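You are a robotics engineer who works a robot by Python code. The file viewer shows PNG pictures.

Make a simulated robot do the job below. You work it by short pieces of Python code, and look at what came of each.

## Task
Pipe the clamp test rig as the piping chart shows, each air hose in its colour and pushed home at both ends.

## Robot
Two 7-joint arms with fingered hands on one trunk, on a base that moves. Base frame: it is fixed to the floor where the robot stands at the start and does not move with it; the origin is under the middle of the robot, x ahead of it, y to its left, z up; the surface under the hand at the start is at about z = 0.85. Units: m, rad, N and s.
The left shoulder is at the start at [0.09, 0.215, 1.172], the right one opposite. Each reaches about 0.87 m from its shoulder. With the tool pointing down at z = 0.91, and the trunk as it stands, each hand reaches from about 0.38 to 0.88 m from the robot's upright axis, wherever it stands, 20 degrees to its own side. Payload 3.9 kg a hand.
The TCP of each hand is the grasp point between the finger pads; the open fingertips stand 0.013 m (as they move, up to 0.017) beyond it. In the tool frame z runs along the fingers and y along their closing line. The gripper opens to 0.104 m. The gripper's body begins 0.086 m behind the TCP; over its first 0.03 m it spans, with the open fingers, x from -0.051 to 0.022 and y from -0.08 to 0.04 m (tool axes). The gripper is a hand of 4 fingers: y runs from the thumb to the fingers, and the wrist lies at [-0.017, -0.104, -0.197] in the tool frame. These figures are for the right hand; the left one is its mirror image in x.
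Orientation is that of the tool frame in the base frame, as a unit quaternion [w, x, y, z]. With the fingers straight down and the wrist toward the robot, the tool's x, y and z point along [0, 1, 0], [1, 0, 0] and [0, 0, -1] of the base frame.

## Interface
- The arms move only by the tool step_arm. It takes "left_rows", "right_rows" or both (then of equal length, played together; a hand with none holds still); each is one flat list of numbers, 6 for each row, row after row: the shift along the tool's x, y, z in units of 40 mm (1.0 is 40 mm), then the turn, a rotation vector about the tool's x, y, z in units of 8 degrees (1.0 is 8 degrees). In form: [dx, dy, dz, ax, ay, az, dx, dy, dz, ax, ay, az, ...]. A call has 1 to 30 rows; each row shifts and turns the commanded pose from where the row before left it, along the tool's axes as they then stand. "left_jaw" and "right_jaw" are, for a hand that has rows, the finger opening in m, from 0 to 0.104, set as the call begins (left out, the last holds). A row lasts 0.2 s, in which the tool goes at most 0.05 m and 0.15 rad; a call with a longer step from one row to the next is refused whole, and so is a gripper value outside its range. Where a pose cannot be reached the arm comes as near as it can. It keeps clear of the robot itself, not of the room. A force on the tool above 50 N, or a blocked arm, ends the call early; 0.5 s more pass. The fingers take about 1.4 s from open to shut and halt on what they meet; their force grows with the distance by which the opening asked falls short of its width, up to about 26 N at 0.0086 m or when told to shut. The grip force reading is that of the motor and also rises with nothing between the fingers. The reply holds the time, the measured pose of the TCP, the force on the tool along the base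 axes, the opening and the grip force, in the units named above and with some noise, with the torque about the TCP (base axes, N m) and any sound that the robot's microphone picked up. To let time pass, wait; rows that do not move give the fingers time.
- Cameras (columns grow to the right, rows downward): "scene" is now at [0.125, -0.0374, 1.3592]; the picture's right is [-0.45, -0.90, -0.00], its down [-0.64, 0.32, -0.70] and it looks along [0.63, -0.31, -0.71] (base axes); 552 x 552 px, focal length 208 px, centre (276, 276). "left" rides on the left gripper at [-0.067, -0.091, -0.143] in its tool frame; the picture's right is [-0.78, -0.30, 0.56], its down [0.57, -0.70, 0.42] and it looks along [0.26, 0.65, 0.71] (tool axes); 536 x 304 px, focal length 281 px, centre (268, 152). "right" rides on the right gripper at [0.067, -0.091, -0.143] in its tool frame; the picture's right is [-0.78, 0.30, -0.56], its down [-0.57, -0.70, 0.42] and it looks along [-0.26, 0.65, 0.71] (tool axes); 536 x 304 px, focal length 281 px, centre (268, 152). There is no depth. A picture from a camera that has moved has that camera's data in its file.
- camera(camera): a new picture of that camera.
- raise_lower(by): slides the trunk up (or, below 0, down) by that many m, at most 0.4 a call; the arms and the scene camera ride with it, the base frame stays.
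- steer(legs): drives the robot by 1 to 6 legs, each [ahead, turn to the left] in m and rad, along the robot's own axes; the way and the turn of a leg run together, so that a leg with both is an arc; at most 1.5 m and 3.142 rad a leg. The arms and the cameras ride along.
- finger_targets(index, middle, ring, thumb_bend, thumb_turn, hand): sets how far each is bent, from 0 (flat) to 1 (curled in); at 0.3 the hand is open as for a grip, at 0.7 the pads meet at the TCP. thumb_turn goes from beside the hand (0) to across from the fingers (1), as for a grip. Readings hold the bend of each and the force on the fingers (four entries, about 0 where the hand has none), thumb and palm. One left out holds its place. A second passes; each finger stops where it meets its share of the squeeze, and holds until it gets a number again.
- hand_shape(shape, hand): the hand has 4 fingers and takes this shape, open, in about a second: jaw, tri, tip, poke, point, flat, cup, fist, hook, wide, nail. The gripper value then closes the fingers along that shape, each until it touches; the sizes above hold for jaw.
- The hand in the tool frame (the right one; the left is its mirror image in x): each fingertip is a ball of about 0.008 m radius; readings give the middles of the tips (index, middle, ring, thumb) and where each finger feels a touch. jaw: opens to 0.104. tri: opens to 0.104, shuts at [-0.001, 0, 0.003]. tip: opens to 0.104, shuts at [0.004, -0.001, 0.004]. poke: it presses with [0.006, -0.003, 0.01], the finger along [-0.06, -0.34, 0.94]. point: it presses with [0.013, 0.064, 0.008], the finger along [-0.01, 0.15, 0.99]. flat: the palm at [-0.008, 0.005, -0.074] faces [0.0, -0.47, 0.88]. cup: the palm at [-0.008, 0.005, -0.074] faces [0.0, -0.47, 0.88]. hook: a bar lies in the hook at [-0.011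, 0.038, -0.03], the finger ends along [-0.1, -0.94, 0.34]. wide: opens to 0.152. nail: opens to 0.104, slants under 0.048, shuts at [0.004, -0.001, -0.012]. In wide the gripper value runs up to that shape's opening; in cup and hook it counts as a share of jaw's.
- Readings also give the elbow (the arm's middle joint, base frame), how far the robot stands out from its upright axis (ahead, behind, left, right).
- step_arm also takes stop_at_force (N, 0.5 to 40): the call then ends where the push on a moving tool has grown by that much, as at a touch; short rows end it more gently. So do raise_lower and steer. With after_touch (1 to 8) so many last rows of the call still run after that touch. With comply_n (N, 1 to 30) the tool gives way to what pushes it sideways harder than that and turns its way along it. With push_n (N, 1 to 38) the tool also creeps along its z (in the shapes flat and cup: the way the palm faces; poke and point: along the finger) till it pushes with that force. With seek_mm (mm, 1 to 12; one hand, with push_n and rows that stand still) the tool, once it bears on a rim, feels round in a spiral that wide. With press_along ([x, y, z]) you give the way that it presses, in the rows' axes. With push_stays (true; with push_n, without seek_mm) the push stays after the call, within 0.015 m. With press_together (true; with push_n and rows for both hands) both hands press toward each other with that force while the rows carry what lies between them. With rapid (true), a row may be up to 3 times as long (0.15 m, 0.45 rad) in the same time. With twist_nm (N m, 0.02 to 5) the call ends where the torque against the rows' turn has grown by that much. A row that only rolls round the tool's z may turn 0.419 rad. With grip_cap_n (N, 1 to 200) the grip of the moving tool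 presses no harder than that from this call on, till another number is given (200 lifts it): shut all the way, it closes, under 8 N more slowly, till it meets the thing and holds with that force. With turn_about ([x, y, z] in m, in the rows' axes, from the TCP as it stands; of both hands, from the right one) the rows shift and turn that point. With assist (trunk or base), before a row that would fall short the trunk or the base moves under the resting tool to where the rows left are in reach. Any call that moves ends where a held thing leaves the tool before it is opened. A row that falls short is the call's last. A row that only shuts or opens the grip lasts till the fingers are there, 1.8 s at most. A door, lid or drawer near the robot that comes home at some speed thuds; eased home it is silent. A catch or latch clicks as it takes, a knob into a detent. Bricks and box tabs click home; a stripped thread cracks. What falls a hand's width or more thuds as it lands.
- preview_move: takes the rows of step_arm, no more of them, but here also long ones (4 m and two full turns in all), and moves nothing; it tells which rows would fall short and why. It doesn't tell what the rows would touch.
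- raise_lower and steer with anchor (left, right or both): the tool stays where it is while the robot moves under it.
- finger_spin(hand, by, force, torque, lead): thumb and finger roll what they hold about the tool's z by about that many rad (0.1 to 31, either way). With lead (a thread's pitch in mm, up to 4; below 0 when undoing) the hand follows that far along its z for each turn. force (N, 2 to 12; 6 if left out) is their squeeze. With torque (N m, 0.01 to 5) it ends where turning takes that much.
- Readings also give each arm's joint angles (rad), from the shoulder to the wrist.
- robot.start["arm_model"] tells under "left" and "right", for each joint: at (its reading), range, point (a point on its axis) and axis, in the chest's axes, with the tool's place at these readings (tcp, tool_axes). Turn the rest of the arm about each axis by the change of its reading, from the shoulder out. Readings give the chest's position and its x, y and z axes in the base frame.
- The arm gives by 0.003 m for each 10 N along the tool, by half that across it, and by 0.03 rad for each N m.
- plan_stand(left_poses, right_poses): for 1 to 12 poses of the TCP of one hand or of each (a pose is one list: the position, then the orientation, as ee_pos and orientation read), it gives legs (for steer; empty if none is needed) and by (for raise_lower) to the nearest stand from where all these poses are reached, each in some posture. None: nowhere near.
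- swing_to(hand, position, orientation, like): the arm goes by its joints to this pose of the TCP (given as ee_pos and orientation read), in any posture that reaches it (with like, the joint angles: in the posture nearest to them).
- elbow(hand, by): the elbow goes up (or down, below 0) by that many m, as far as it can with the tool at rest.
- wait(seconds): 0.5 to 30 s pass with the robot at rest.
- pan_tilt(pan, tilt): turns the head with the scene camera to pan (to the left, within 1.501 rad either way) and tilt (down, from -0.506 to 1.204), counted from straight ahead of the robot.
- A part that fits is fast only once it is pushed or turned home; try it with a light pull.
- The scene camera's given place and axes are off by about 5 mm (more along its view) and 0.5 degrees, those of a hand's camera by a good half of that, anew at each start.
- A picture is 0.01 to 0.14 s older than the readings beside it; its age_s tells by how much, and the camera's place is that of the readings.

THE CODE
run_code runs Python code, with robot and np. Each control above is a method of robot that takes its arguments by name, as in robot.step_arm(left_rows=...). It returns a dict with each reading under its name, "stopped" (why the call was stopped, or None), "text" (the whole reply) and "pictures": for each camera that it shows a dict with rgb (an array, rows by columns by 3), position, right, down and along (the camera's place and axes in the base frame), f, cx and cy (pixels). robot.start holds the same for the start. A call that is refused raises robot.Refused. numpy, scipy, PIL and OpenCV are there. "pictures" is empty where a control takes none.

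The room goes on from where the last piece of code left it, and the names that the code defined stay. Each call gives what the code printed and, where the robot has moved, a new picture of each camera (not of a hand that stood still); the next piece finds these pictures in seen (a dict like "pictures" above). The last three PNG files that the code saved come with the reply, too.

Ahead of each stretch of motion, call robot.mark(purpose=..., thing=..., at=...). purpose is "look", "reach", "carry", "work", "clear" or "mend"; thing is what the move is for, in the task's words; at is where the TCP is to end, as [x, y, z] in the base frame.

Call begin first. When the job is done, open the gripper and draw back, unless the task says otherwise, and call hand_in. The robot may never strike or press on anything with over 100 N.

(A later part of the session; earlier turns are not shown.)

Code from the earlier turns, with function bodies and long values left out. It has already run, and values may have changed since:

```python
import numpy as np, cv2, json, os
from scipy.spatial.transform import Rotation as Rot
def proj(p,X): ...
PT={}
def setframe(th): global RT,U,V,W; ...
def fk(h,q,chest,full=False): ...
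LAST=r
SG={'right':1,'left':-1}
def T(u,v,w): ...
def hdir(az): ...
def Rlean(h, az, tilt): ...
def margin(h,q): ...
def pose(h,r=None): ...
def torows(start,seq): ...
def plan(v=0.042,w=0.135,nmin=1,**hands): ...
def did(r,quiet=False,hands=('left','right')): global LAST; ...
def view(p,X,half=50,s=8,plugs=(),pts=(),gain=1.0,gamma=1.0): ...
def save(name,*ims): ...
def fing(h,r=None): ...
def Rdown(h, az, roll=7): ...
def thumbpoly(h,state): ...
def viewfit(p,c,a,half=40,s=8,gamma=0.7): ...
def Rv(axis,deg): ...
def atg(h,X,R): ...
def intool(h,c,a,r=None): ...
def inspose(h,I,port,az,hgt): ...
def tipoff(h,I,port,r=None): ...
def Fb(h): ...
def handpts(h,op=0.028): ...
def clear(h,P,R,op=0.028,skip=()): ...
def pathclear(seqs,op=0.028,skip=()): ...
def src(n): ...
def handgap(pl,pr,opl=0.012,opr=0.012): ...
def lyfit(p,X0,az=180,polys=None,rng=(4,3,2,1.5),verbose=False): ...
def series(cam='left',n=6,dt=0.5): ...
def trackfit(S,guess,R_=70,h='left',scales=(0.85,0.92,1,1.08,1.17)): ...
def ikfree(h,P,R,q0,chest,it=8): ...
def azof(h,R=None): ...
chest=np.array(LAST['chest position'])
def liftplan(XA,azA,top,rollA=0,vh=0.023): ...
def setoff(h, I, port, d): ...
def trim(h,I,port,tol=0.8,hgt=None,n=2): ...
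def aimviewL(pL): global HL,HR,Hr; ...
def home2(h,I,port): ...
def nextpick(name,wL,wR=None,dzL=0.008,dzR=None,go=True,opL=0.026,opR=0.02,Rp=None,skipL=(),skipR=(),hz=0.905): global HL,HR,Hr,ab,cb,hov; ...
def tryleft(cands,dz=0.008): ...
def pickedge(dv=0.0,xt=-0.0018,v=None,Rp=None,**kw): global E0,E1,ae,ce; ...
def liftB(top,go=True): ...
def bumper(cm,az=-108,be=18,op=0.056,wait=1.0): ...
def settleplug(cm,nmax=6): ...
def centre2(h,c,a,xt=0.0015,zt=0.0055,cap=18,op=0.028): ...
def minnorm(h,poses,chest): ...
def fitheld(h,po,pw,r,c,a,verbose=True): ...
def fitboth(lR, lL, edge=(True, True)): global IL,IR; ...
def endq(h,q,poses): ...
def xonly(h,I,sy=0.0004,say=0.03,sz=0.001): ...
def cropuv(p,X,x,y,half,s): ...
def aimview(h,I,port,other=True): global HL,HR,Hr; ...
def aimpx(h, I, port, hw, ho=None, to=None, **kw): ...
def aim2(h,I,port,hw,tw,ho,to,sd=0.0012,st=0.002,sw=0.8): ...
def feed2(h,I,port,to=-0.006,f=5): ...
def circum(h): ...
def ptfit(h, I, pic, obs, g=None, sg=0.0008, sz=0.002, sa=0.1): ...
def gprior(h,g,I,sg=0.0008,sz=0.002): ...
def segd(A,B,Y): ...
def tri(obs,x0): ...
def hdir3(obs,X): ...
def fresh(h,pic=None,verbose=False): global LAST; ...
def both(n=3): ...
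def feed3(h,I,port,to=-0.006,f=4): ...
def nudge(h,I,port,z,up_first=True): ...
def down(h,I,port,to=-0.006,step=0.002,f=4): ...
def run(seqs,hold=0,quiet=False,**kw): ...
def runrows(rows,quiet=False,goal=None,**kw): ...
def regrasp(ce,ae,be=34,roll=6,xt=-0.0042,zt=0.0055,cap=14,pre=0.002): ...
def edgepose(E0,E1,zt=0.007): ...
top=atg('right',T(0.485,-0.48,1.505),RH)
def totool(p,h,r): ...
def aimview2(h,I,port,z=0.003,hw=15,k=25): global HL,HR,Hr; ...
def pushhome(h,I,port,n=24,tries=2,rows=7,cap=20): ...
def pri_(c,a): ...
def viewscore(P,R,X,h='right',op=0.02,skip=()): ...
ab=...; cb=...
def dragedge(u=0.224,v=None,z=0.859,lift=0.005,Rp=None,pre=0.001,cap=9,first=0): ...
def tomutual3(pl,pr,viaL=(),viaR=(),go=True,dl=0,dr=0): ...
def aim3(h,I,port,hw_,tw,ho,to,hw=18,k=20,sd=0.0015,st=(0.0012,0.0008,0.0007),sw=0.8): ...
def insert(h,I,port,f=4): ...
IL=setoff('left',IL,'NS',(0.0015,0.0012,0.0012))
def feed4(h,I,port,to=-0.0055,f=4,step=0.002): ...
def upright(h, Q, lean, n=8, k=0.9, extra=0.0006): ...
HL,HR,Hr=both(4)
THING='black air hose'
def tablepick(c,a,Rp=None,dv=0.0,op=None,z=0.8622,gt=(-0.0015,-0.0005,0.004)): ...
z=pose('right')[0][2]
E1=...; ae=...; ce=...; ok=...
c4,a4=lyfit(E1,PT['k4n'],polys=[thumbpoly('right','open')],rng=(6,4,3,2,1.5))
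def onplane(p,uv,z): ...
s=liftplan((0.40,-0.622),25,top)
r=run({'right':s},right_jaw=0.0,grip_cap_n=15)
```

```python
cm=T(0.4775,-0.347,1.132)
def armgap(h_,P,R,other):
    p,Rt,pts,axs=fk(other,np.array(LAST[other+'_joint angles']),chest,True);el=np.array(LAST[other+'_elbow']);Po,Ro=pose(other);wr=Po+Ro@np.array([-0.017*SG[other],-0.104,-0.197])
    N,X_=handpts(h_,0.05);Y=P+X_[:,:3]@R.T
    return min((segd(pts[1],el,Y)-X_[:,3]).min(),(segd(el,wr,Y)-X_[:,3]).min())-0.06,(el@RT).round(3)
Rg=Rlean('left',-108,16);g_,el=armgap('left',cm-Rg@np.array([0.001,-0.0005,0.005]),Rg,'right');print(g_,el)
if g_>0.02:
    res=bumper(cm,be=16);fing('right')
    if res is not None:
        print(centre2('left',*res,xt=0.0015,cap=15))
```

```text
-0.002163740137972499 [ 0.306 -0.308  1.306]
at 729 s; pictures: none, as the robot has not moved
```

```python
P,R=pose('right');q=np.array(LAST['right_joint angles']);q,e=ikfree('right',P,R,q,chest,10)
for sgn in(1,-1):
    qq=q.copy();pv=None
    for k in range(9):
        p,Rt,pts,axs=fk('right',qq,chest,True);J=np.r_[np.cross(axs,p-pts).T,axs.T];nv=np.linalg.svd(J)[2][-1]
        if k%2==0: print(sgn,(pts[3]@RT).round(3),qq.round(2),round(float(margin('right',qq)),2))
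        if pv is None: nv=nv*sgn
        elif nv@pv<0: nv=-nv
        pv=nv;qq,e=ikfree('right',P,R,qq+0.2*nv,chest,4)
```

```text
1 [ 0.3   -0.308  1.307] [ 1.29  0.2   0.37  1.79 -0.16 -1.94 -0.55] 0.07
1 [ 0.278 -0.36   1.297] [ 1.2   0.39  0.24  1.83  0.08 -1.95 -0.35] 0.05
1 [ 0.247 -0.41   1.298] [ 1.12  0.59  0.12  1.87  0.32 -1.92 -0.16] 0.08
1 [ 0.206 -0.456  1.312] [ 1.07  0.81  0.01  1.91  0.55 -1.84  0.02] 0.16
1 [ 0.159 -0.492  1.339] [ 1.04  1.05 -0.1   1.94  0.76 -1.72  0.19] 0.29
-1 [ 0.3   -0.308  1.307] [ 1.29  0.2   0.37  1.79 -0.16 -1.94 -0.55] 0.07
-1 [ 0.312 -0.257  1.328] [ 1.41  0.03  0.54  1.75 -0.39 -1.88 -0.73] 0.13
-1 [ 0.315 -0.21   1.356] [ 1.55 -0.11  0.73  1.72 -0.6  -1.79 -0.89] 0.21
-1 [ 0.309 -0.17   1.39 ] [ 1.72 -0.22  0.96  1.7  -0.79 -1.68 -1.02] 0.18
-1 [ 0.295 -0.138  1.428] [ 1.92 -0.29  1.21  1.69 -0.96 -1.56 -1.13] 0.11
at 729 s; pictures: none, as the robot has not moved
```

```python
robot.mark(purpose="reach",thing=THING,at=[float(x) for x in cm])
r=did(robot.elbow(hand='right',by=-0.02),hands=('right',));fresh('right')
g_,el=armgap('left',cm-Rg@np.array([0.001,-0.0005,0.005]),Rg,'right');print(g_,el)
if g_>0.02:
    S=series(n=2);tr=trackfit(S,cm);c2=(tr[0][1]+tr[1][1])/2
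    if np.linalg.norm(c2-cm)<0.015:
        cm=(cm+c2)/2;res=bumper(cm,be=16);fing('right')
        if res is not None: print(centre2('left',*res,xt=0.0015,cap=15))
```

```text
t 729.4 stopped None
  right pinch [ 0.4879 -0.4779  1.5022] F [-0.1, -0.4, -0.7] open 0.0068 grip 15.2 q [1.251, 0.276, 0.318, 1.815, -0.068, -1.962, -0.475]
0.0015501090666703785 [ 0.295 -0.329  1.303]
at 729 s; pictures: scene
```

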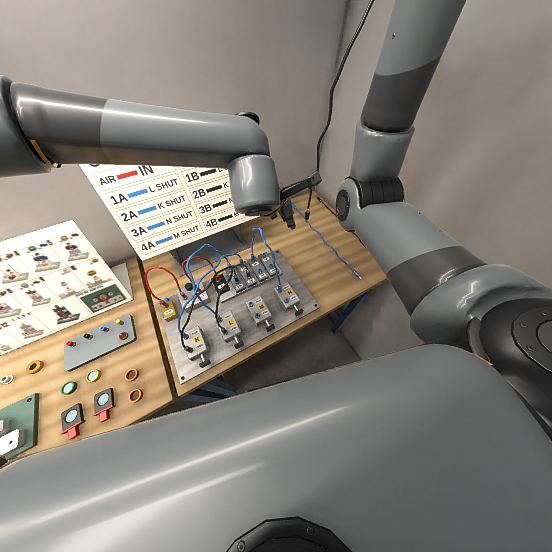

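```python
P,R=pose('right');qa=np.array(LAST['right_joint angles'])
for like in([1.07,0.81,0.01,1.91,0.55,-1.84,0.02],[1.04,1.05,-0.1,1.94,0.76,-1.72,0.19]):
    qb,e=ikfree('right',P,R,np.array(like),chest,20);P0=fk('right',qa,chest)[0]
    print(qb.round(2),[(((fk('right',qa+(qb-qa)*t,chest)[0]-P0)@RT)*1e3).round().tolist() for t in(0.25,0.5,0.75)])
```

```text
[ 1.07  0.81  0.01  1.9   0.55 -1.84  0.02] [[0.0, -6.0, 13.0], [1.0, -6.0, 18.0], [4.0, -4.0, 13.0]]
[ 1.04  1.05 -0.1   1.93  0.76 -1.72  0.18] [[-1.0, -9.0, 27.0], [1.0, -8.0, 37.0], [5.0, -3.0, 27.0]]
at 729 s; pictures: none, as the robot has not moved
```

```python
qb,e=ikfree('right',P,R,np.array([1.06,0.88,-0.02,1.91,0.61,-1.8,0.07]),chest,20);qq=Rot.from_matrix(R).as_quat()
robot.mark(purpose="mend",thing=THING,at=[float(x) for x in P])
r=did(robot.swing_to(hand='right',position=[float(x) for x in P],orientation=[float(qq[3]),float(qq[0]),float(qq[1]),float(qq[2])],like=[float(x) for x in qb]),hands=('right',));fresh('right');fresh('left');fing('right')
g_,el=armgap('left',cm-Rg@np.array([0.001,-0.0005,0.005]),Rg,'right');print(g_,el)
if g_>0.02:
    S=series(n=2);tr=trackfit(S,cm);c2=(tr[0][1]+tr[1][1])/2
    if np.linalg.norm(c2-cm)<0.015:
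        cm=(cm+c2)/2;res=bumper(cm,be=16);fing('right')
        if res is not None: print(centre2('left',*res,xt=0.0015,cap=15))
```

```text
t 733.0 stopped None
  right pinch [ 0.4878 -0.4778  1.5004] F [-0.1, 0.0, -0.2] open 0.0071 grip 14.7 q [1.546, 1.71, -0.939, 2.028, 1.22, -1.208, 0.485]
   right_bend [0.7, 0.69, 1.0, 0.67, 1.0]
   right_finger forces [7.5, 10.4, 0.0, 0.0, 12.0, 0.0]
   right_fingertips [[0.008, 0.0092, 0.0036], [-0.0103, 0.0094, 0.004], [-0.03, -0.0041, -0.0641], [-0.0003, -0.01, 0.002]]
   right_touch [[0.0033, 0.0055, 0.0013], [-0.0075, 0.0067, 0.0062], None, [0.0008, -0.0041, 0.0026]]
   right_wrist_torque [-0.01, -0.01, -0.02]
0.25229253201714413 [ 0.029 -0.506  1.468]
733.55 [ 0.5157 -0.3227  1.1479] [ 0.07  0.12 -0.99] 0.87
734.07 [ 0.4374 -0.3597  1.1466] [-0.04 -0.06 -1.  ] 0.95
at 734 s; pictures: scene
```

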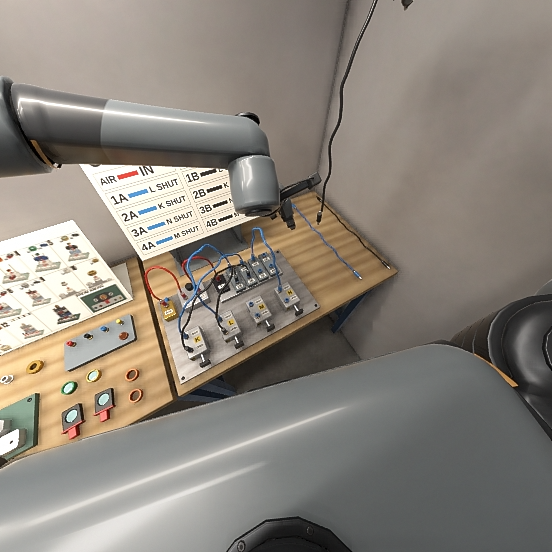

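```python
S=series(n=4,dt=0.55);tr2=trackfit(S,T(0.477,-0.343,1.14));cs=np.array([x[1] for x in tr2 if x[3]>0.7])
cm=(cs[0]+2*cs[1]+2*cs[2]+cs[3])/6 if len(cs)==4 else cs.mean(0);print(cm@RT)
amp=np.linalg.norm((cs-cm)[:,:2],axis=1).max();cm[2]-=amp**2/0.7;print(amp,cm@RT)
if np.linalg.norm(cm-T(0.477,-0.343,1.14))<0.015:
    res=bumper(cm,be=16,op=0.07,wait=1.5);fing('right')
```

```text
737.56 [ 0.4828 -0.3673  1.1399] [ 0.02 -0.09 -1.  ] 1.04
738.15 [ 0.4548 -0.3301  1.151 ] [-0.03  0.05 -1.  ] 1.21
738.85 [ 0.4737 -0.3615  1.1411] [ 0.01 -0.04 -1.  ] 1.08
739.45 [ 0.4561 -0.3427  1.149 ] [-0.02 -0.04 -1.  ] 1.14
[ 0.466  -0.3489  1.1455]
0.024937378296037264 [ 0.466  -0.3489  1.1446]
every row is in reach
plug [ 0.4709 -0.3495  1.1445] 1.09 in tool [0.0038 0.0039 0.0044] [ 0.29 -0.01  0.96]
plug [ 0.4718 -0.3494  1.1452] 1.05 in tool [0.0041 0.0048 0.0036] [ 0.26 -0.01  0.96]
   right_bend [0.71, 0.69, 1.0, 0.67, 1.0]
   right_finger forces [4.0, 12.3, 0.0, 0.0, 12.0, 0.0]
   right_fingertips [[0.007, 0.0059, 0.0029], [-0.0111, 0.0109, 0.0031], [-0.03, -0.0041, -0.0641], [0.0004, -0.0098, 0.0013]]
   right_touch [[0.0031, 0.005, 0.0008], [-0.008, 0.0064, 0.0034], None, [-0.0018, -0.0041, 0.0019]]
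   right_wrist_torque [-0.03, -0.01, -0.04]
at 746 s; pictures: scene, left, b.png
```

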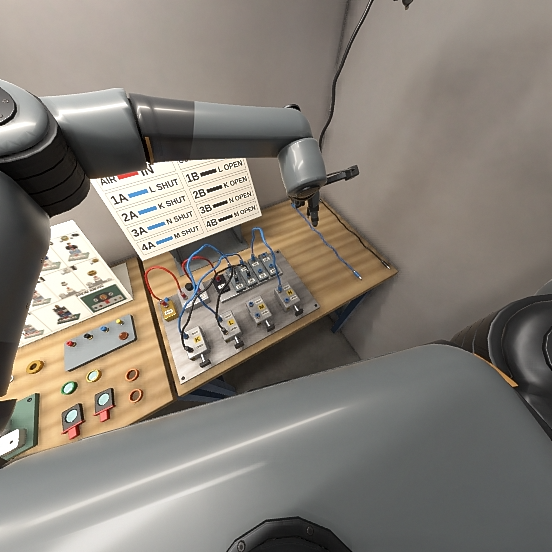

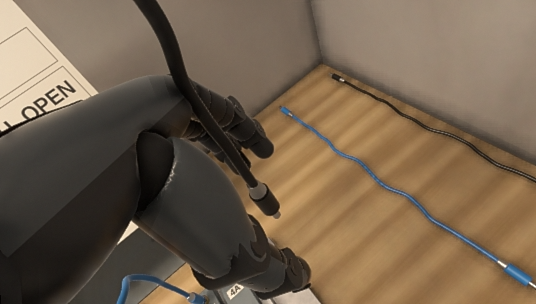

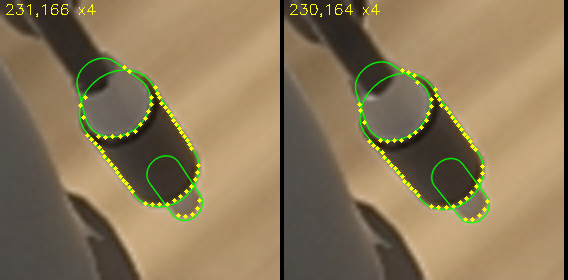

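```python
ct,at_=intool('left',*res);d=ct-(np.array([0.0022,-0.0005,0.004])+at_*(0.0062-0.004)/at_[2]);d[1]*=0.6;print(d)
did(robot.step_arm(left_rows=([float(x) for x in d/0.08]+[0.]*3)*2+[0.]*6*6,left_jaw=0.0,grip_cap_n=15),hands=('left',));fing('left');fing('right')
HL,HR,Hr=both(1);save('a.png',view(HL,res[0],40,7,gamma=0.5))
```

```text
[ 0.0012  0.0029 -0.0022]
t 751.3 stopped None
  left pinch [ 0.4684 -0.3547  1.1491] F [-1.1, 1.1, -0.6] open 0.0166 grip 0.1 q [1.826, 0.354, -1.581, 1.333, -1.881, 0.963, -1.545]
  > left joints allow a turn about the tool's z of: [0.698, -1.047]
   left_bend [0.66, 0.66, 0.95, 0.61, 1.0]
   left_finger forces [0.0, 0.1, 0.0, 0.0, 0.1, 0.0]
   left_fingertips [[-0.008, 0.0133, 0.0046], [0.0108, 0.0133, 0.0044], [0.0303, -0.0073, -0.0535], [0.0, -0.0207, 0.0032]]
   left_touch None
   left_wrist_torque [0.02, 0.02, -0.03]
   right_bend [0.71, 0.69, 1.0, 0.68, 1.0]
   right_finger forces [5.3, 12.8, 0.1, 0.1, 12.0, 0.1]
   right_fingertips [[0.0077, 0.0069, 0.0039], [-0.0111, 0.0109, 0.0031], [-0.03, -0.0041, -0.0641], [0.0004, -0.0098, 0.0013]]
   right_touch [[0.003, 0.0051, 0.0005], [-0.0078, 0.0067, 0.0036], None, [-0.0024, -0.0038, 0.0022]]
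   right_wrist_torque [-0.02, 0.0, 0.01]
at 751 s; pictures: scene, left, a.png
```

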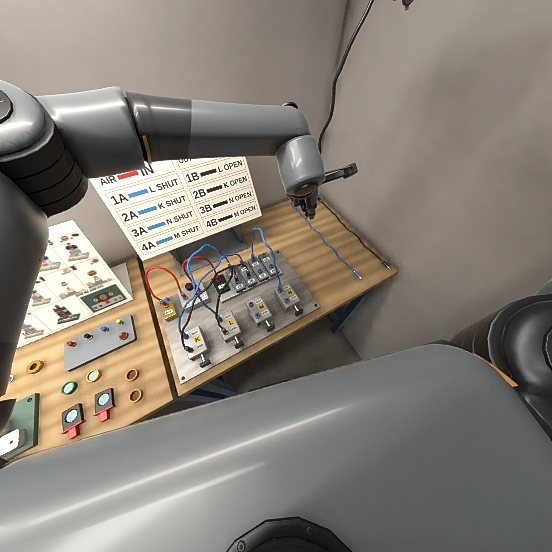

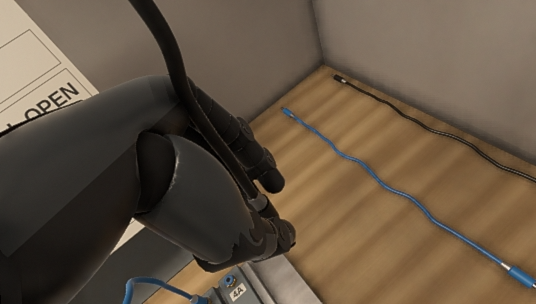

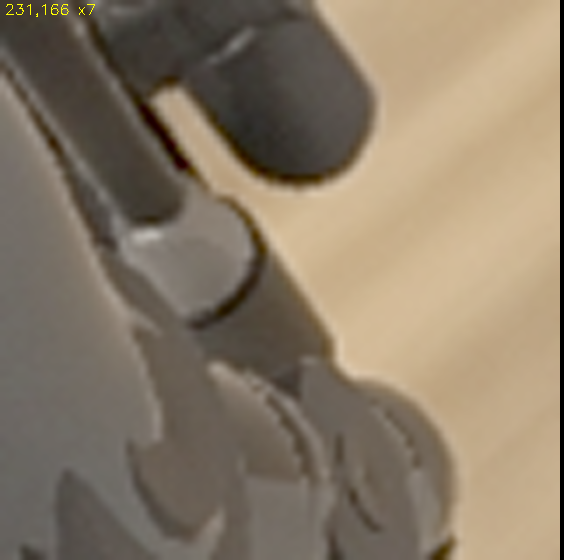

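```python
did(robot.step_arm(left_rows=[0.]*6*4,left_jaw=0.0,grip_cap_n=15),hands=('left',));fing('left');fing('right')
HL,HR,Hr=both(1);save('a.png',view(HL,res[0],40,7,gamma=0.5))
```

```text
t 755.0 stopped None
  left pinch [ 0.4683 -0.3548  1.149 ] F [-0.8, -0.5, 0.1] open 0.0044 grip 10.4 q [1.826, 0.354, -1.581, 1.333, -1.881, 0.963, -1.545]
  > left joints allow a turn about the tool's z of: [0.698, -1.047]
   left_bend [0.7, 0.7, 1.0, 0.66, 1.0]
   left_finger forces [5.5, 4.6, 0.0, 0.1, 9.9, 0.0]
   left_fingertips [[-0.008, 0.008, 0.005], [0.0111, 0.0069, 0.0036], [0.0306, -0.0051, -0.0646], [0.0007, -0.0128, 0.0027]]
   left_touch [[-0.004, 0.0041, 0.0034], [0.0063, 0.0021, 0.0081], None, [0.0008, -0.0072, 0.0023]]
   left_wrist_torque [-0.02, 0.0, -0.02]
   right_bend [0.71, 0.69, 1.0, 0.68, 1.0]
   right_finger forces [4.2, 12.7, 0.0, 0.1, 12.1, 0.0]
   right_fingertips [[0.0077, 0.0069, 0.0039], [-0.0111, 0.0109, 0.0031], [-0.03, -0.0041, -0.0641], [0.0004, -0.0098, 0.0013]]
   right_touch [[0.0036, 0.0049, 0.001], [-0.0075, 0.0066, 0.0039], None, [-0.0015, -0.0042, 0.0017]]
   right_wrist_torque [-0.02, 0.0, 0.02]
at 755 s; pictures: scene, left, a.png
```

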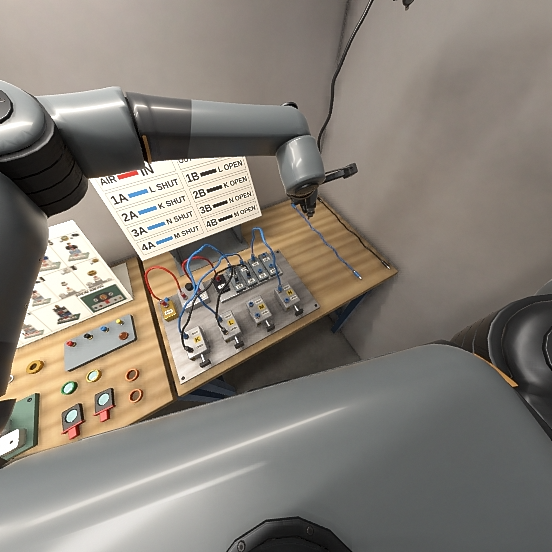

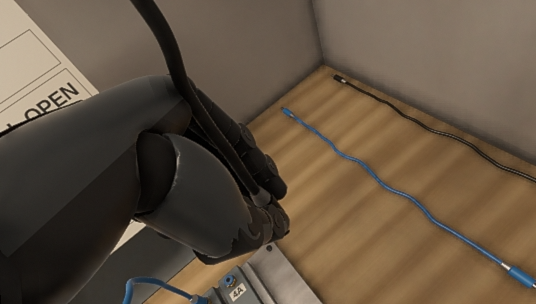

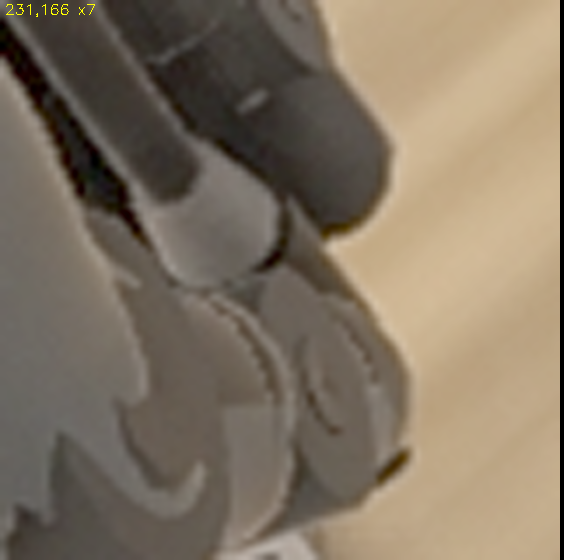

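```python
plm=atg('left',T(0.350,-0.222,0.968),Rlean('left',-108,17));prm=(T(0.402,-0.328,0.945),Rv(hdir(118),-27)@Rlean('right',118,32))
args=dict(viaL=[(T(0.385,-0.31,1.13),0.3),(T(0.335,-0.245,1.04),0.7)],viaR=[(T(0.48,-0.45,1.29),0.4),(T(0.44,-0.385,1.05),0.85)],dl=2)
tomutual3(plm,prm,go=False,**args)
```

```text
clearance left [((9, '3A-NS', 'middle'), 16), ((11, '3A-NS', 'middle'), 15), ((15, '3A-NS', 'middle'), 14)]
 clearance right [((62, 'N', 'index'), 16), ((74, 'N', 'index'), 15), ((100, 'N', 'index'), 14)]
gap (77, 'index', 'index') span [0.36 0.3  0.25 0.21 0.19 0.18 0.17 0.14 0.12]
left cam sees [326. 124.] dist 0.266 from (tool of other) [ 0.93  0.06 -0.37]
right cam sees [113. 155.] dist 0.219 from (tool of other) [-0.99 -0.06 -0.14]
cam gap 0.215
17 every row is in reach
left margin 0.38 [ 1.66  0.36 -1.86  1.88 -2.48  1.04 -0.79]
right margin -0.19 [ 0.62  1.27 -1.18  1.49  3.05 -0.79 -1.54]
at 758 s; pictures: scene
```

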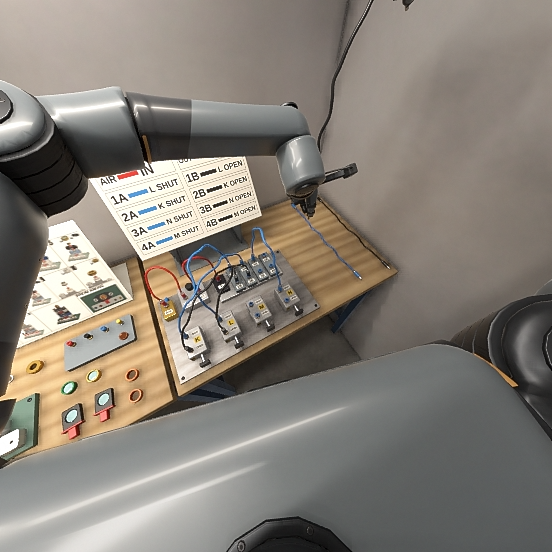

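```python
print(tomutual3(plm,prm,go=True,**args))
```

```text
clearance left [((9, '3A-NS', 'middle'), 16), ((11, '3A-NS', 'middle'), 15), ((15, '3A-NS', 'middle'), 14)]
 clearance right [((62, 'N', 'index'), 16), ((74, 'N', 'index'), 15), ((100, 'N', 'index'), 14)]
gap (77, 'index', 'index') span [0.36 0.3  0.25 0.21 0.19 0.18 0.17 0.14 0.12]
left cam sees [326. 124.] dist 0.266 from (tool of other) [ 0.93  0.06 -0.37]
right cam sees [113. 155.] dist 0.219 from (tool of other) [-0.99 -0.06 -0.14]
cam gap 0.215
17 every row is in reach
left margin 0.38 [ 1.66  0.36 -1.86  1.88 -2.48  1.04 -0.79]
right margin -0.19 [ 0.62  1.27 -1.18  1.49  3.05 -0.79 -1.54]
t 764.6 stopped None
  left pinch [ 0.3475 -0.2273  0.9695] F [0.4, -0.3, 0.4] open 0.0028 grip 12.5 q [1.669, 0.346, -1.862, 1.883, -2.478, 1.056, -0.778]
  right pinch [ 0.3997 -0.3244  0.9427] F [-0.2, 0.5, 0.5] open 0.0066 grip 18.1 q [0.194, 1.119, -0.579, 1.59, 2.508, -0.833, -1.194]
  > left joints allow a turn about the tool's z of: [0.524, -5.585]
  > right joints allow a turn about the tool's z of: [0.698, -2.443]
  err left [-1.6  0.1 -1.7] mm 0.3 deg
  err right [-0.2 -1.  -0.7] mm 0.24 deg
   left_bend [0.7, 0.7, 1.0, 0.67, 1.0]
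   left_finger forces [8.0, 6.5, 0.0, 0.0, 12.7, 0.0]
   left_fingertips [[-0.0079, 0.0062, 0.0029], [0.0104, 0.0057, 0.0041], [0.0306, -0.0051, -0.0646], [0.0007, -0.0128, 0.0027]]
   left_touch [[-0.0036, 0.003, 0.0028], [0.0073, 0.0028, 0.0066], None, [-0.0002, -0.007, 0.0034]]
   left_wrist_torque [-0.01, -0.03, 0.0]
   right_bend [0.71, 0.67, 1.0, 0.68, 1.0]
   right_finger forces [5.1, 15.2, 0.1, 0.0, 15.7, 0.1]
   right_fingertips [[0.0074, 0.0078, 0.0033], [-0.0108, 0.0112, 0.0043], [-0.03, -0.0041, -0.0641], [-0.0004, -0.0072, 0.0021]]
   right_touch [[0.0033, 0.0056, 0.0007], [-0.0085, 0.0078, 0.0043], None, [-0.0024, -0.0027, 0.0024]]
   right_wrist_torque [0.0, 0.0, -0.02]
True
at 765 s; pictures: scene, right, left, a.png, b.png
```

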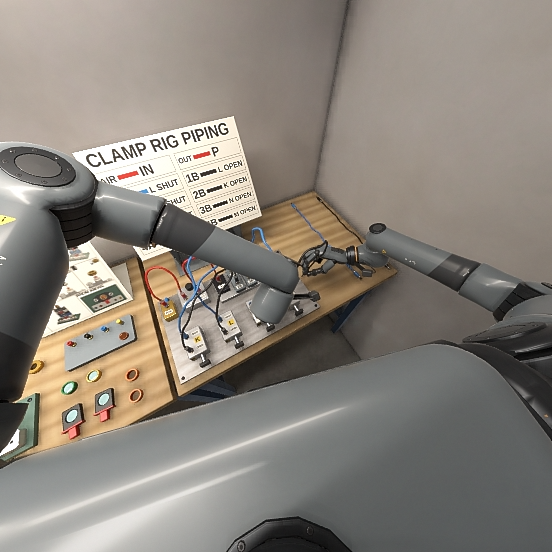

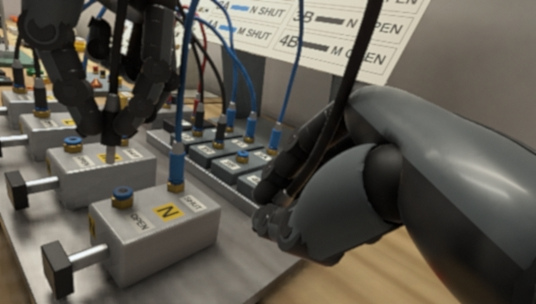

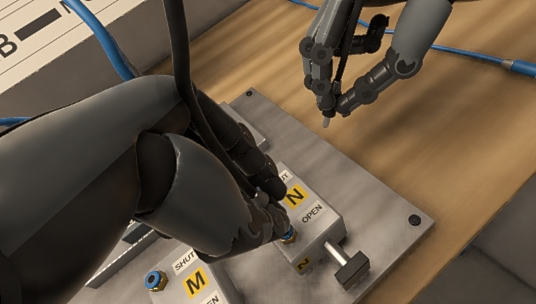

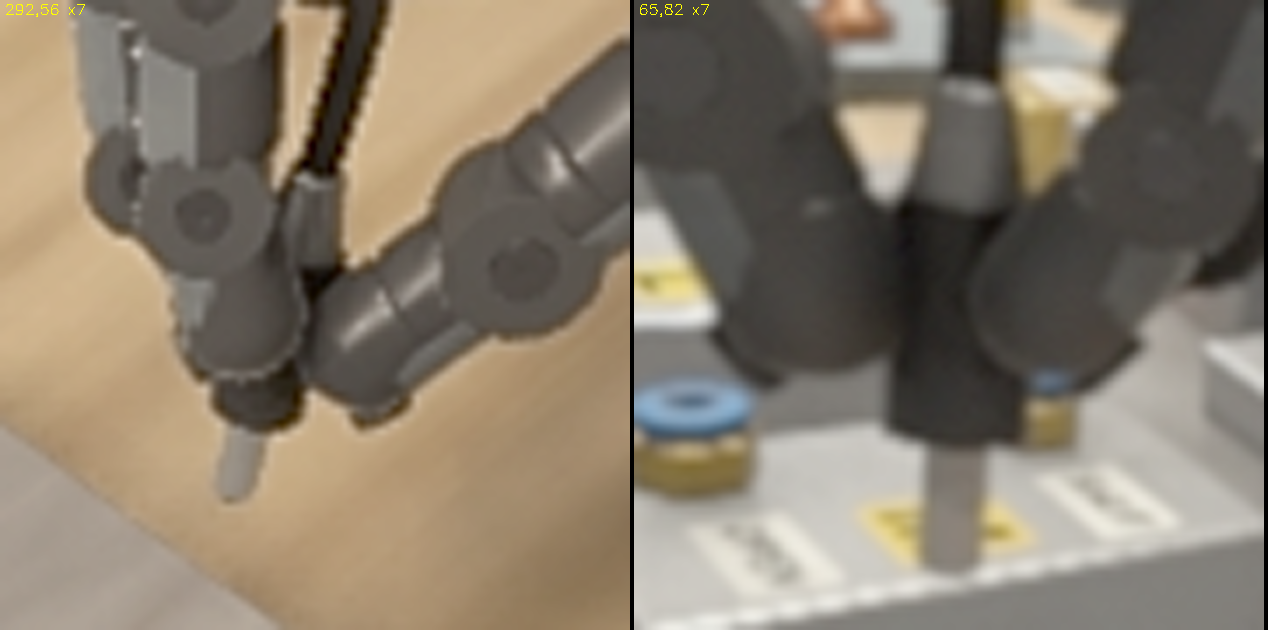

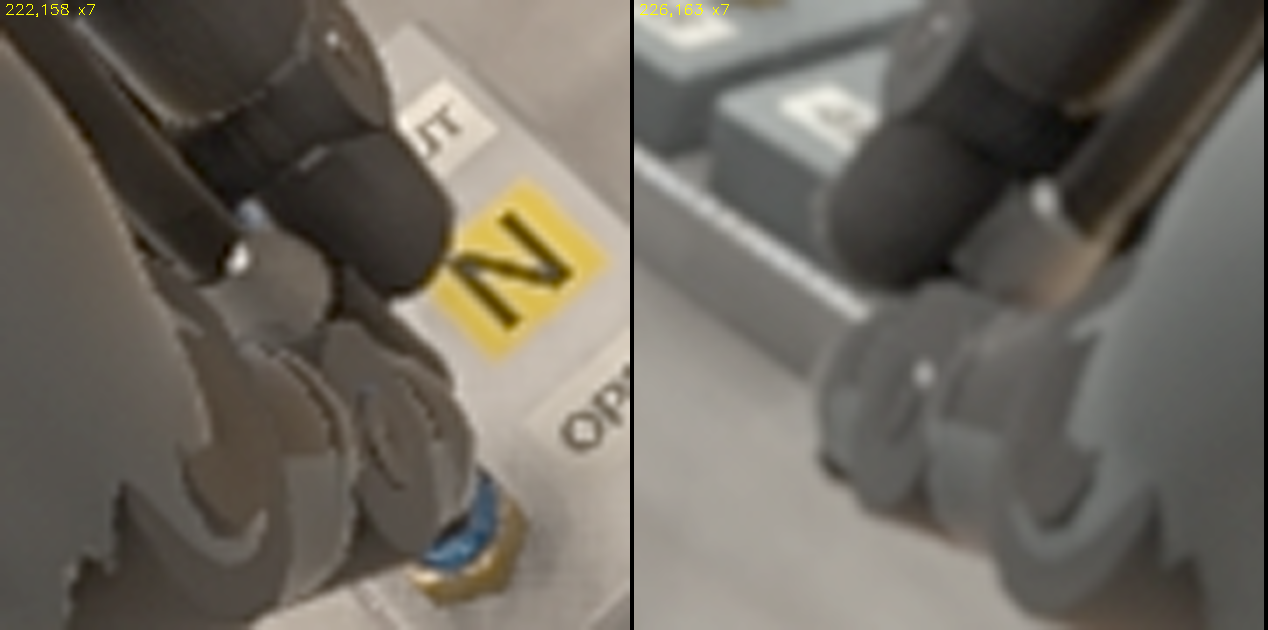

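```python
fitboth(((232,492),(320,170),(318,270),(1075,205)),((950,565),(970,82),(960,210),(212,250)))
print(pose('left'),pose('right'));fing('left');fing('right')
```

```text
lm res [ 0.2 -0.5 -1.8  0.1 -2.1  2.   0.3  0.4 -0.3 -0.4  0.3 -0.3  0.9 -0.  -3.6]
right lm (array([-0.0027,  0.0024,  0.0068]), array([-0.1204, -0.2091,  0.9705])) tip [-0.0057 -0.0029  0.0316]
fit n 58 rms 0.62 sd mm [0.5 0.3 0.5] deg [0.5 0.8] off [[0.2, 0.1, -0.1], [-0.1, -0.2, 0.0]]
right (array([-0.0009,  0.0023,  0.0061]), array([-0.0528, -0.1941,  0.9796])) tip [-0.0022 -0.0027  0.0311]
lm res [-0.  -0.7 -0.9  3.6  0.  -0.7 -0.2  0.1  0.1  0.1  0.3  0.1 -0.3  0.8 -2.7]
left lm (array([0.0022, 0.0003, 0.0044]), array([ 0.1255, -0.0467,  0.991 ])) tip [ 0.0054 -0.0009  0.0297]
fit n 57 rms 0.58 sd mm [0.3 0.4 0.4] deg [1.  0.7] off [[0.3, -0.1, -0.2], [0.1, 0.2, 0.0]]
left (array([0.0012, 0.0003, 0.0044]), array([ 0.0464, -0.0641,  0.9969])) tip [ 0.0024 -0.0013  0.0298]
(array([ 0.3953, -0.1232,  0.971 ]), array([[ 0.0476,  0.9988, -0.015 ],
       [ 0.9566, -0.0499, -0.287 ],
       [-0.2874, -0.0007, -0.9578]])) (array([ 0.4739, -0.2123,  0.9443]), array([[-0.7548,  0.6513, -0.0781],
       [ 0.4562,  0.6068,  0.6509],
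       [ 0.4713,  0.4557, -0.7551]]))
   left_bend [0.7, 0.7, 1.0, 0.67, 1.0]
   left_finger forces [8.0, 6.5, 0.0, 0.0, 12.7, 0.0]
   left_fingertips [[-0.0079, 0.0062, 0.0029], [0.0104, 0.0057, 0.0041], [0.0306, -0.0051, -0.0646], [0.0007, -0.0128, 0.0027]]
   left_touch [[-0.0036, 0.003, 0.0028], [0.0073, 0.0028, 0.0066], None, [-0.0002, -0.007, 0.0034]]
   left_wrist_torque [-0.01, -0.03, 0.0]
   right_bend [0.71, 0.67, 1.0, 0.68, 1.0]
   right_finger forces [5.1, 15.2, 0.1, 0.0, 15.7, 0.1]
   right_fingertips [[0.0074, 0.0078, 0.0033], [-0.0108, 0.0112, 0.0043], [-0.03, -0.0041, -0.0641], [-0.0004, -0.0072, 0.0021]]
   right_touch [[0.0033, 0.0056, 0.0007], [-0.0085, 0.0078, 0.0043], None, [-0.0024, -0.0027, 0.0024]]
   right_wrist_torque [0.0, 0.0, -0.02]
at 765 s; pictures: a.png, b.png
```

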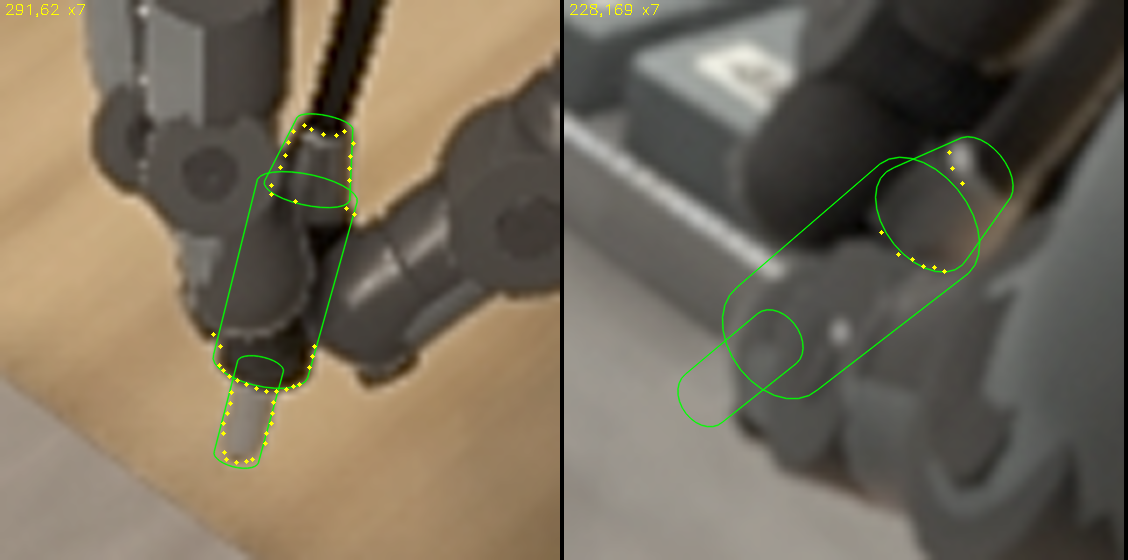

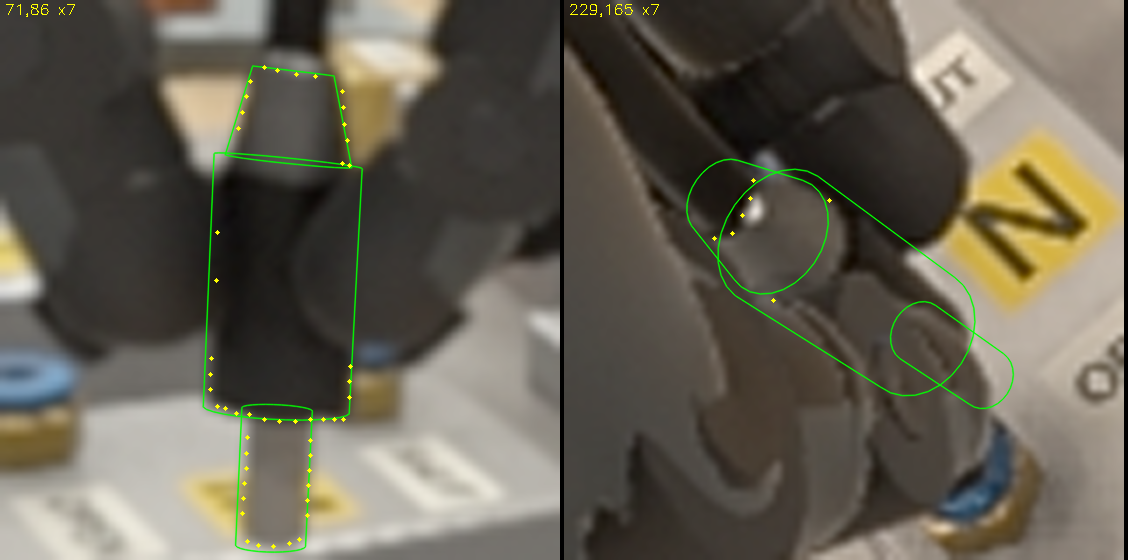

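```python
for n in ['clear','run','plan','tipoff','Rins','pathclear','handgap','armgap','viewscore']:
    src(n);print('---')
print(azof(pose('left')[1]),tipoff('left',IL,'NO'))
for az in(-115,-110,-105,-100,-95):
    P,R=inspose('left',IL,'NO',az,0.0045);P2,R2=inspose('left',IL,'NO',az,-0.0135)
    print(az,(P@RT).round(4),clear('left',P,R),clear('left',P2,R2),handgap(P,R,*pose('right')))
```

```text
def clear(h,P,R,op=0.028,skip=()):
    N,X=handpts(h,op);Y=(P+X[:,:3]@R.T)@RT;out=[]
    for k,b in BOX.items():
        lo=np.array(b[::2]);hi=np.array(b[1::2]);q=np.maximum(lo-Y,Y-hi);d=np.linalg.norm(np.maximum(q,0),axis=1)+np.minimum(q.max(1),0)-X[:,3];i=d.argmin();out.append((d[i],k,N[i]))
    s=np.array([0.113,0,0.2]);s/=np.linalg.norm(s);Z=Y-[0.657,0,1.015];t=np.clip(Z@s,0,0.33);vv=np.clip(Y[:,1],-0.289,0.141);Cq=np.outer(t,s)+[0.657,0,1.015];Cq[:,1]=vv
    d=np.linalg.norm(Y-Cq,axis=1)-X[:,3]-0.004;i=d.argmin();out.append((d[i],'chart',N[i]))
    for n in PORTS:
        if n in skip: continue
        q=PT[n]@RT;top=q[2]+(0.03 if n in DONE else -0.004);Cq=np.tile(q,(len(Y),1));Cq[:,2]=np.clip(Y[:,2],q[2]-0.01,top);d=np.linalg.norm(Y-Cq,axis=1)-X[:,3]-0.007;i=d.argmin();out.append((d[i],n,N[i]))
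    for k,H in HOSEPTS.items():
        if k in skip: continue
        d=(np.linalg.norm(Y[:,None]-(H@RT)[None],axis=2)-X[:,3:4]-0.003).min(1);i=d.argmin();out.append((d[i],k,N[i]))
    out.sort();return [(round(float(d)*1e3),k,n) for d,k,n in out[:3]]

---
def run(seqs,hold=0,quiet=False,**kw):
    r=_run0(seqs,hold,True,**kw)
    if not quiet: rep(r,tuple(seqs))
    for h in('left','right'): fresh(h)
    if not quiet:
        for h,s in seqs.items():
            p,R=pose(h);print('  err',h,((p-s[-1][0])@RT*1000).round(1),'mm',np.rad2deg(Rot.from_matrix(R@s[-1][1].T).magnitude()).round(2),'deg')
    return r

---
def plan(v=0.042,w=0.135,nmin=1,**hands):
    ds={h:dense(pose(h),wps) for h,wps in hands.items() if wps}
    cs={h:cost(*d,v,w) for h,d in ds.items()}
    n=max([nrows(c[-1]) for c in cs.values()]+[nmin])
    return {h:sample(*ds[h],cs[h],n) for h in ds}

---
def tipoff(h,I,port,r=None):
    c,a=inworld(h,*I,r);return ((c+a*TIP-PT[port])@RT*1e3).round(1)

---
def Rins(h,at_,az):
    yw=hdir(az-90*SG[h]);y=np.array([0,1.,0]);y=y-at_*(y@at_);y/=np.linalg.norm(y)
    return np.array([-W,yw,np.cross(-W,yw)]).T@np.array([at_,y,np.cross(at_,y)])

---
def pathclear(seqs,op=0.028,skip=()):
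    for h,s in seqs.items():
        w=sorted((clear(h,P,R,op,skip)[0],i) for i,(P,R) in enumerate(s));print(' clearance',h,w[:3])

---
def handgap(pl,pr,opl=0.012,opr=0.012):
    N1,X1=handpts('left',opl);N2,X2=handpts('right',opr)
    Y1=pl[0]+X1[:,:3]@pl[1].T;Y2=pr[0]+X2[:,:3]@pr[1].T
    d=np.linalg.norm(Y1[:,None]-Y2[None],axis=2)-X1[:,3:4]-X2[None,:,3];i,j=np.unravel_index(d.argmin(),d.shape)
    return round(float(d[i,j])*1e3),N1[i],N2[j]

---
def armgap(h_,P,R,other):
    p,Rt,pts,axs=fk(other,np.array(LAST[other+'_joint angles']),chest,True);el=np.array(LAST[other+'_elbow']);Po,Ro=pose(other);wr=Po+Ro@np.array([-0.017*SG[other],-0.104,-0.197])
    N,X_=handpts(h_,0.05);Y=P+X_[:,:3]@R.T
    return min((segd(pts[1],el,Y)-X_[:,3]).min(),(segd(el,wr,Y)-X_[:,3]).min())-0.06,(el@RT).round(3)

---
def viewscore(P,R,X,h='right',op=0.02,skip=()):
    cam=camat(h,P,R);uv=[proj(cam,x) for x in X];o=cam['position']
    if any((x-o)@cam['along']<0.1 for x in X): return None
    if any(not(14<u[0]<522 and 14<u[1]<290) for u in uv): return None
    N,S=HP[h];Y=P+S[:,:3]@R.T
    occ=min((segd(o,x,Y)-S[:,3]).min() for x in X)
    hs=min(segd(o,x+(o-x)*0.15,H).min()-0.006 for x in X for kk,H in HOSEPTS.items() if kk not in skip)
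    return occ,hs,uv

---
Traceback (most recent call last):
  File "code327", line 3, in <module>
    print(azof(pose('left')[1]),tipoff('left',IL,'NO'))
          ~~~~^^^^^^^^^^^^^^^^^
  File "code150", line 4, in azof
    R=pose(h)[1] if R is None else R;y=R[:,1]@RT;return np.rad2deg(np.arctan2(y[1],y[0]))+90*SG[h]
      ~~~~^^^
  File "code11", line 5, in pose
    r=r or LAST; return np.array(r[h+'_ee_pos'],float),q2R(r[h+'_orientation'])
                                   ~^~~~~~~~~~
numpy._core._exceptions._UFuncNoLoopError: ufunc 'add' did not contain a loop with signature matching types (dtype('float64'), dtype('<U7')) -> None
at 765 s; pictures: none, as the robot has not moved
```

```python
print(azof('left'),tipoff('left',IL,'NO'))
for az in(-115,-110,-105,-100,-95):
    P,R=inspose('left',IL,'NO',az,0.0045);P2,R2=inspose('left',IL,'NO',az,-0.0135)
    print(az,(P@RT).round(4),clear('left',P,R,0.016),clear('left',P2,R2,0.016),handgap((P,R),pose('right')))
```

```text
-108.03434618386038 [-10.3  -5.9  26.8]
-115 [ 0.3554 -0.2227  0.9495] [(4, '3A-NS', 'middle'), (10, 'NS', 'middle'), (22, 'NO', 'thumb')] [(3, '3A-NS', 'middle'), (4, 'NS', 'middle'), (7, 'NO', 'thumb')] (67, 'index', 'index')
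-110 [ 0.3554 -0.2227  0.9495] [(4, '3A-NS', 'middle'), (10, 'NS', 'middle'), (22, 'NO', 'thumb')] [(3, '3A-NS', 'middle'), (4, 'NS', 'middle'), (7, 'NO', 'thumb')] (68, 'index', 'index')
-105 [ 0.3555 -0.2228  0.9495] [(4, '3A-NS', 'middle'), (11, 'NS', 'middle'), (22, 'NO', 'thumb')] [(4, '3A-NS', 'middle'), (5, 'NS', 'middle'), (7, 'NO', 'thumb')] (69, 'index', 'index')
-100 [ 0.3556 -0.2229  0.9495] [(6, '3A-NS', 'middle'), (12, 'NS', 'middle'), (22, 'NO', 'thumb')] [(5, '3A-NS', 'middle'), (6, 'NS', 'middle'), (7, 'NO', 'thumb')] (70, 'index', 'index')
-95 [ 0.3556 -0.2229  0.9495] [(7, '3A-NS', 'middle'), (13, 'NS', 'middle'), (22, 'NO', 'thumb')] [(7, '3A-NS', 'middle'), (7, 'NS', 'middle'), (7, 'NO', 'thumb')] (71, 'index', 'index')
at 765 s; pictures: none, as the robot has not moved
```

```python
P,R=inspose('left',IL,'NO',-103,0.0045)
robot.mark(purpose="carry",thing=THING,at=[float(x) for x in P])
s=plan(v=0.012,left=[(P,R)],nmin=3)
r=run(s,hold=1,stop_at_force=6)
aimview2('left',IL,'NO',hw=18,k=20)
```

```text
t 766.2 stopped None
  left pinch [ 0.3555 -0.2277  0.9471] F [-0.7, -0.3, -0.5] open 0.0029 grip 12.6 q [1.676, 0.148, -1.869, 1.688, -2.307, 1.26, -0.899]
  > left joints allow a turn about the tool's z of: [2.443, -5.236]
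  err left [0.5 1.1 2.2] mm 0.55 deg
tipoff [0.3 0.8 6.6] a [-0.01 -0.01 -1.  ]
own port at [378. 375.] model tip at [261. 318.] crop px/mm u,v,z [[-14.0, -20.0], [-21.0, 19.0], [-13.0, -9.0]]
other port at [364. 368.] model tip at [363. 192.] crop px/mm u,v,z [[27.0, -7.0], [-12.0, -12.0], [0.0, -23.0]]
at 766 s; pictures: scene, left, a.png, b.png
```

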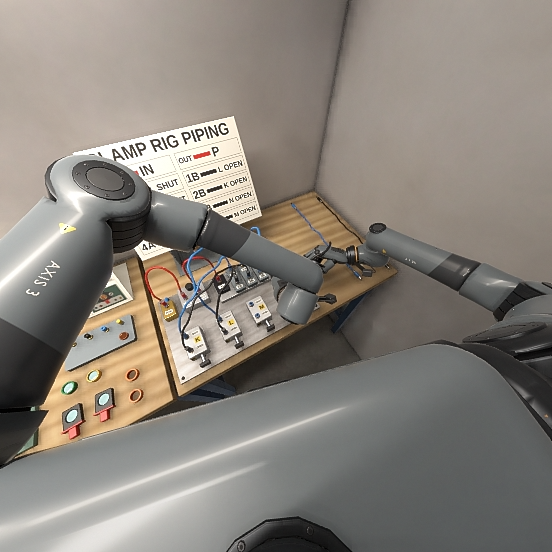

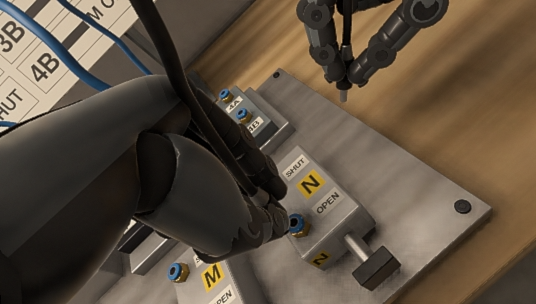

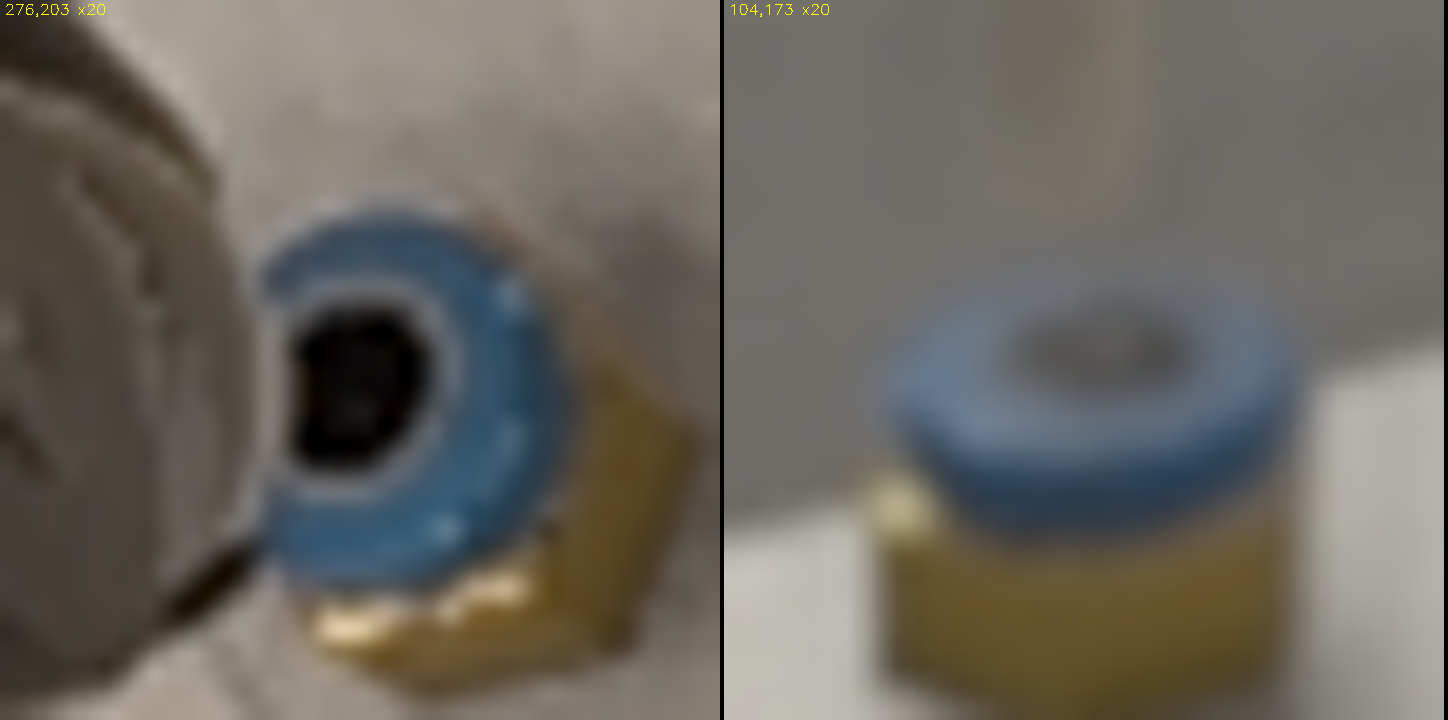

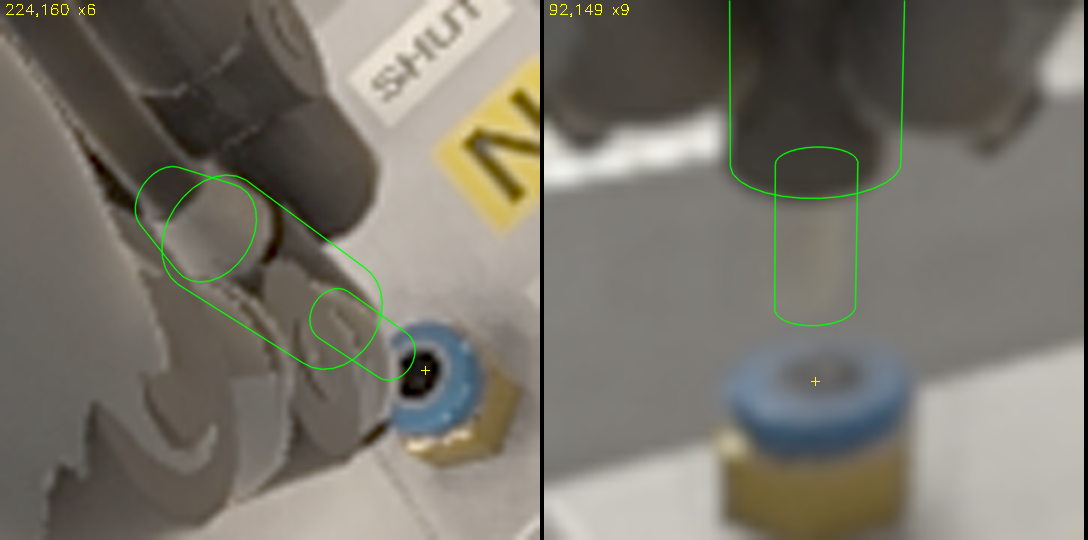

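```python
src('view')
import cv2
from PIL import Image
def enh(p,X,hw=18,k=20,up=0):
    o=(np.floor(proj(p,X))-hw).astype(int);im=p['rgb'][max(o[1]-up,0):o[1]+2*hw,o[0]:o[0]+2*hw].astype(np.float32)
    g=im.mean(2);rb=im[...,0]-im[...,2]
    out=[]
    for ch,lo,hi in((g,np.median(g[:12])-10,np.median(g[:12])+14),(rb,np.median(rb[:12])-6,np.median(rb[:12])+16)):
        z=np.clip((ch-lo)/(hi-lo),0,1)*255;z=cv2.resize(z,None,fx=k,fy=k,interpolation=cv2.INTER_CUBIC);out.append(np.clip(z,0,255).astype(np.uint8))
    Image.fromarray(np.hstack([out[0],np.zeros((out[0].shape[0],4),np.uint8),out[1]])).save('a.png')
enh(HR,PT['NO'])
```

```text
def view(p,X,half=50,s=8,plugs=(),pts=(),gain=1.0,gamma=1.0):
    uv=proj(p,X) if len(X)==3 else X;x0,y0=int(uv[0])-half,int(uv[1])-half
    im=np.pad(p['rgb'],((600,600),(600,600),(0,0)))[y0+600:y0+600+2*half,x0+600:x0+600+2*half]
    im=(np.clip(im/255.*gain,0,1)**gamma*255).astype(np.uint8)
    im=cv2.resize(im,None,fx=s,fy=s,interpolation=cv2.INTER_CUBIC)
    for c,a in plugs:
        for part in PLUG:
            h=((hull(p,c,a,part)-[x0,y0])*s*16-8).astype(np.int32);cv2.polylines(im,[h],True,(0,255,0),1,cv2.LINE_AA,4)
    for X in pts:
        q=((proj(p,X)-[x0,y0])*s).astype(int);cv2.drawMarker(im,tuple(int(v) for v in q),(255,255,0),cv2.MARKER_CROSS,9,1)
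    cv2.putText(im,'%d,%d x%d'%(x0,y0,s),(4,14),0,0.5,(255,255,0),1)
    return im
at 766 s; pictures: a.png
```

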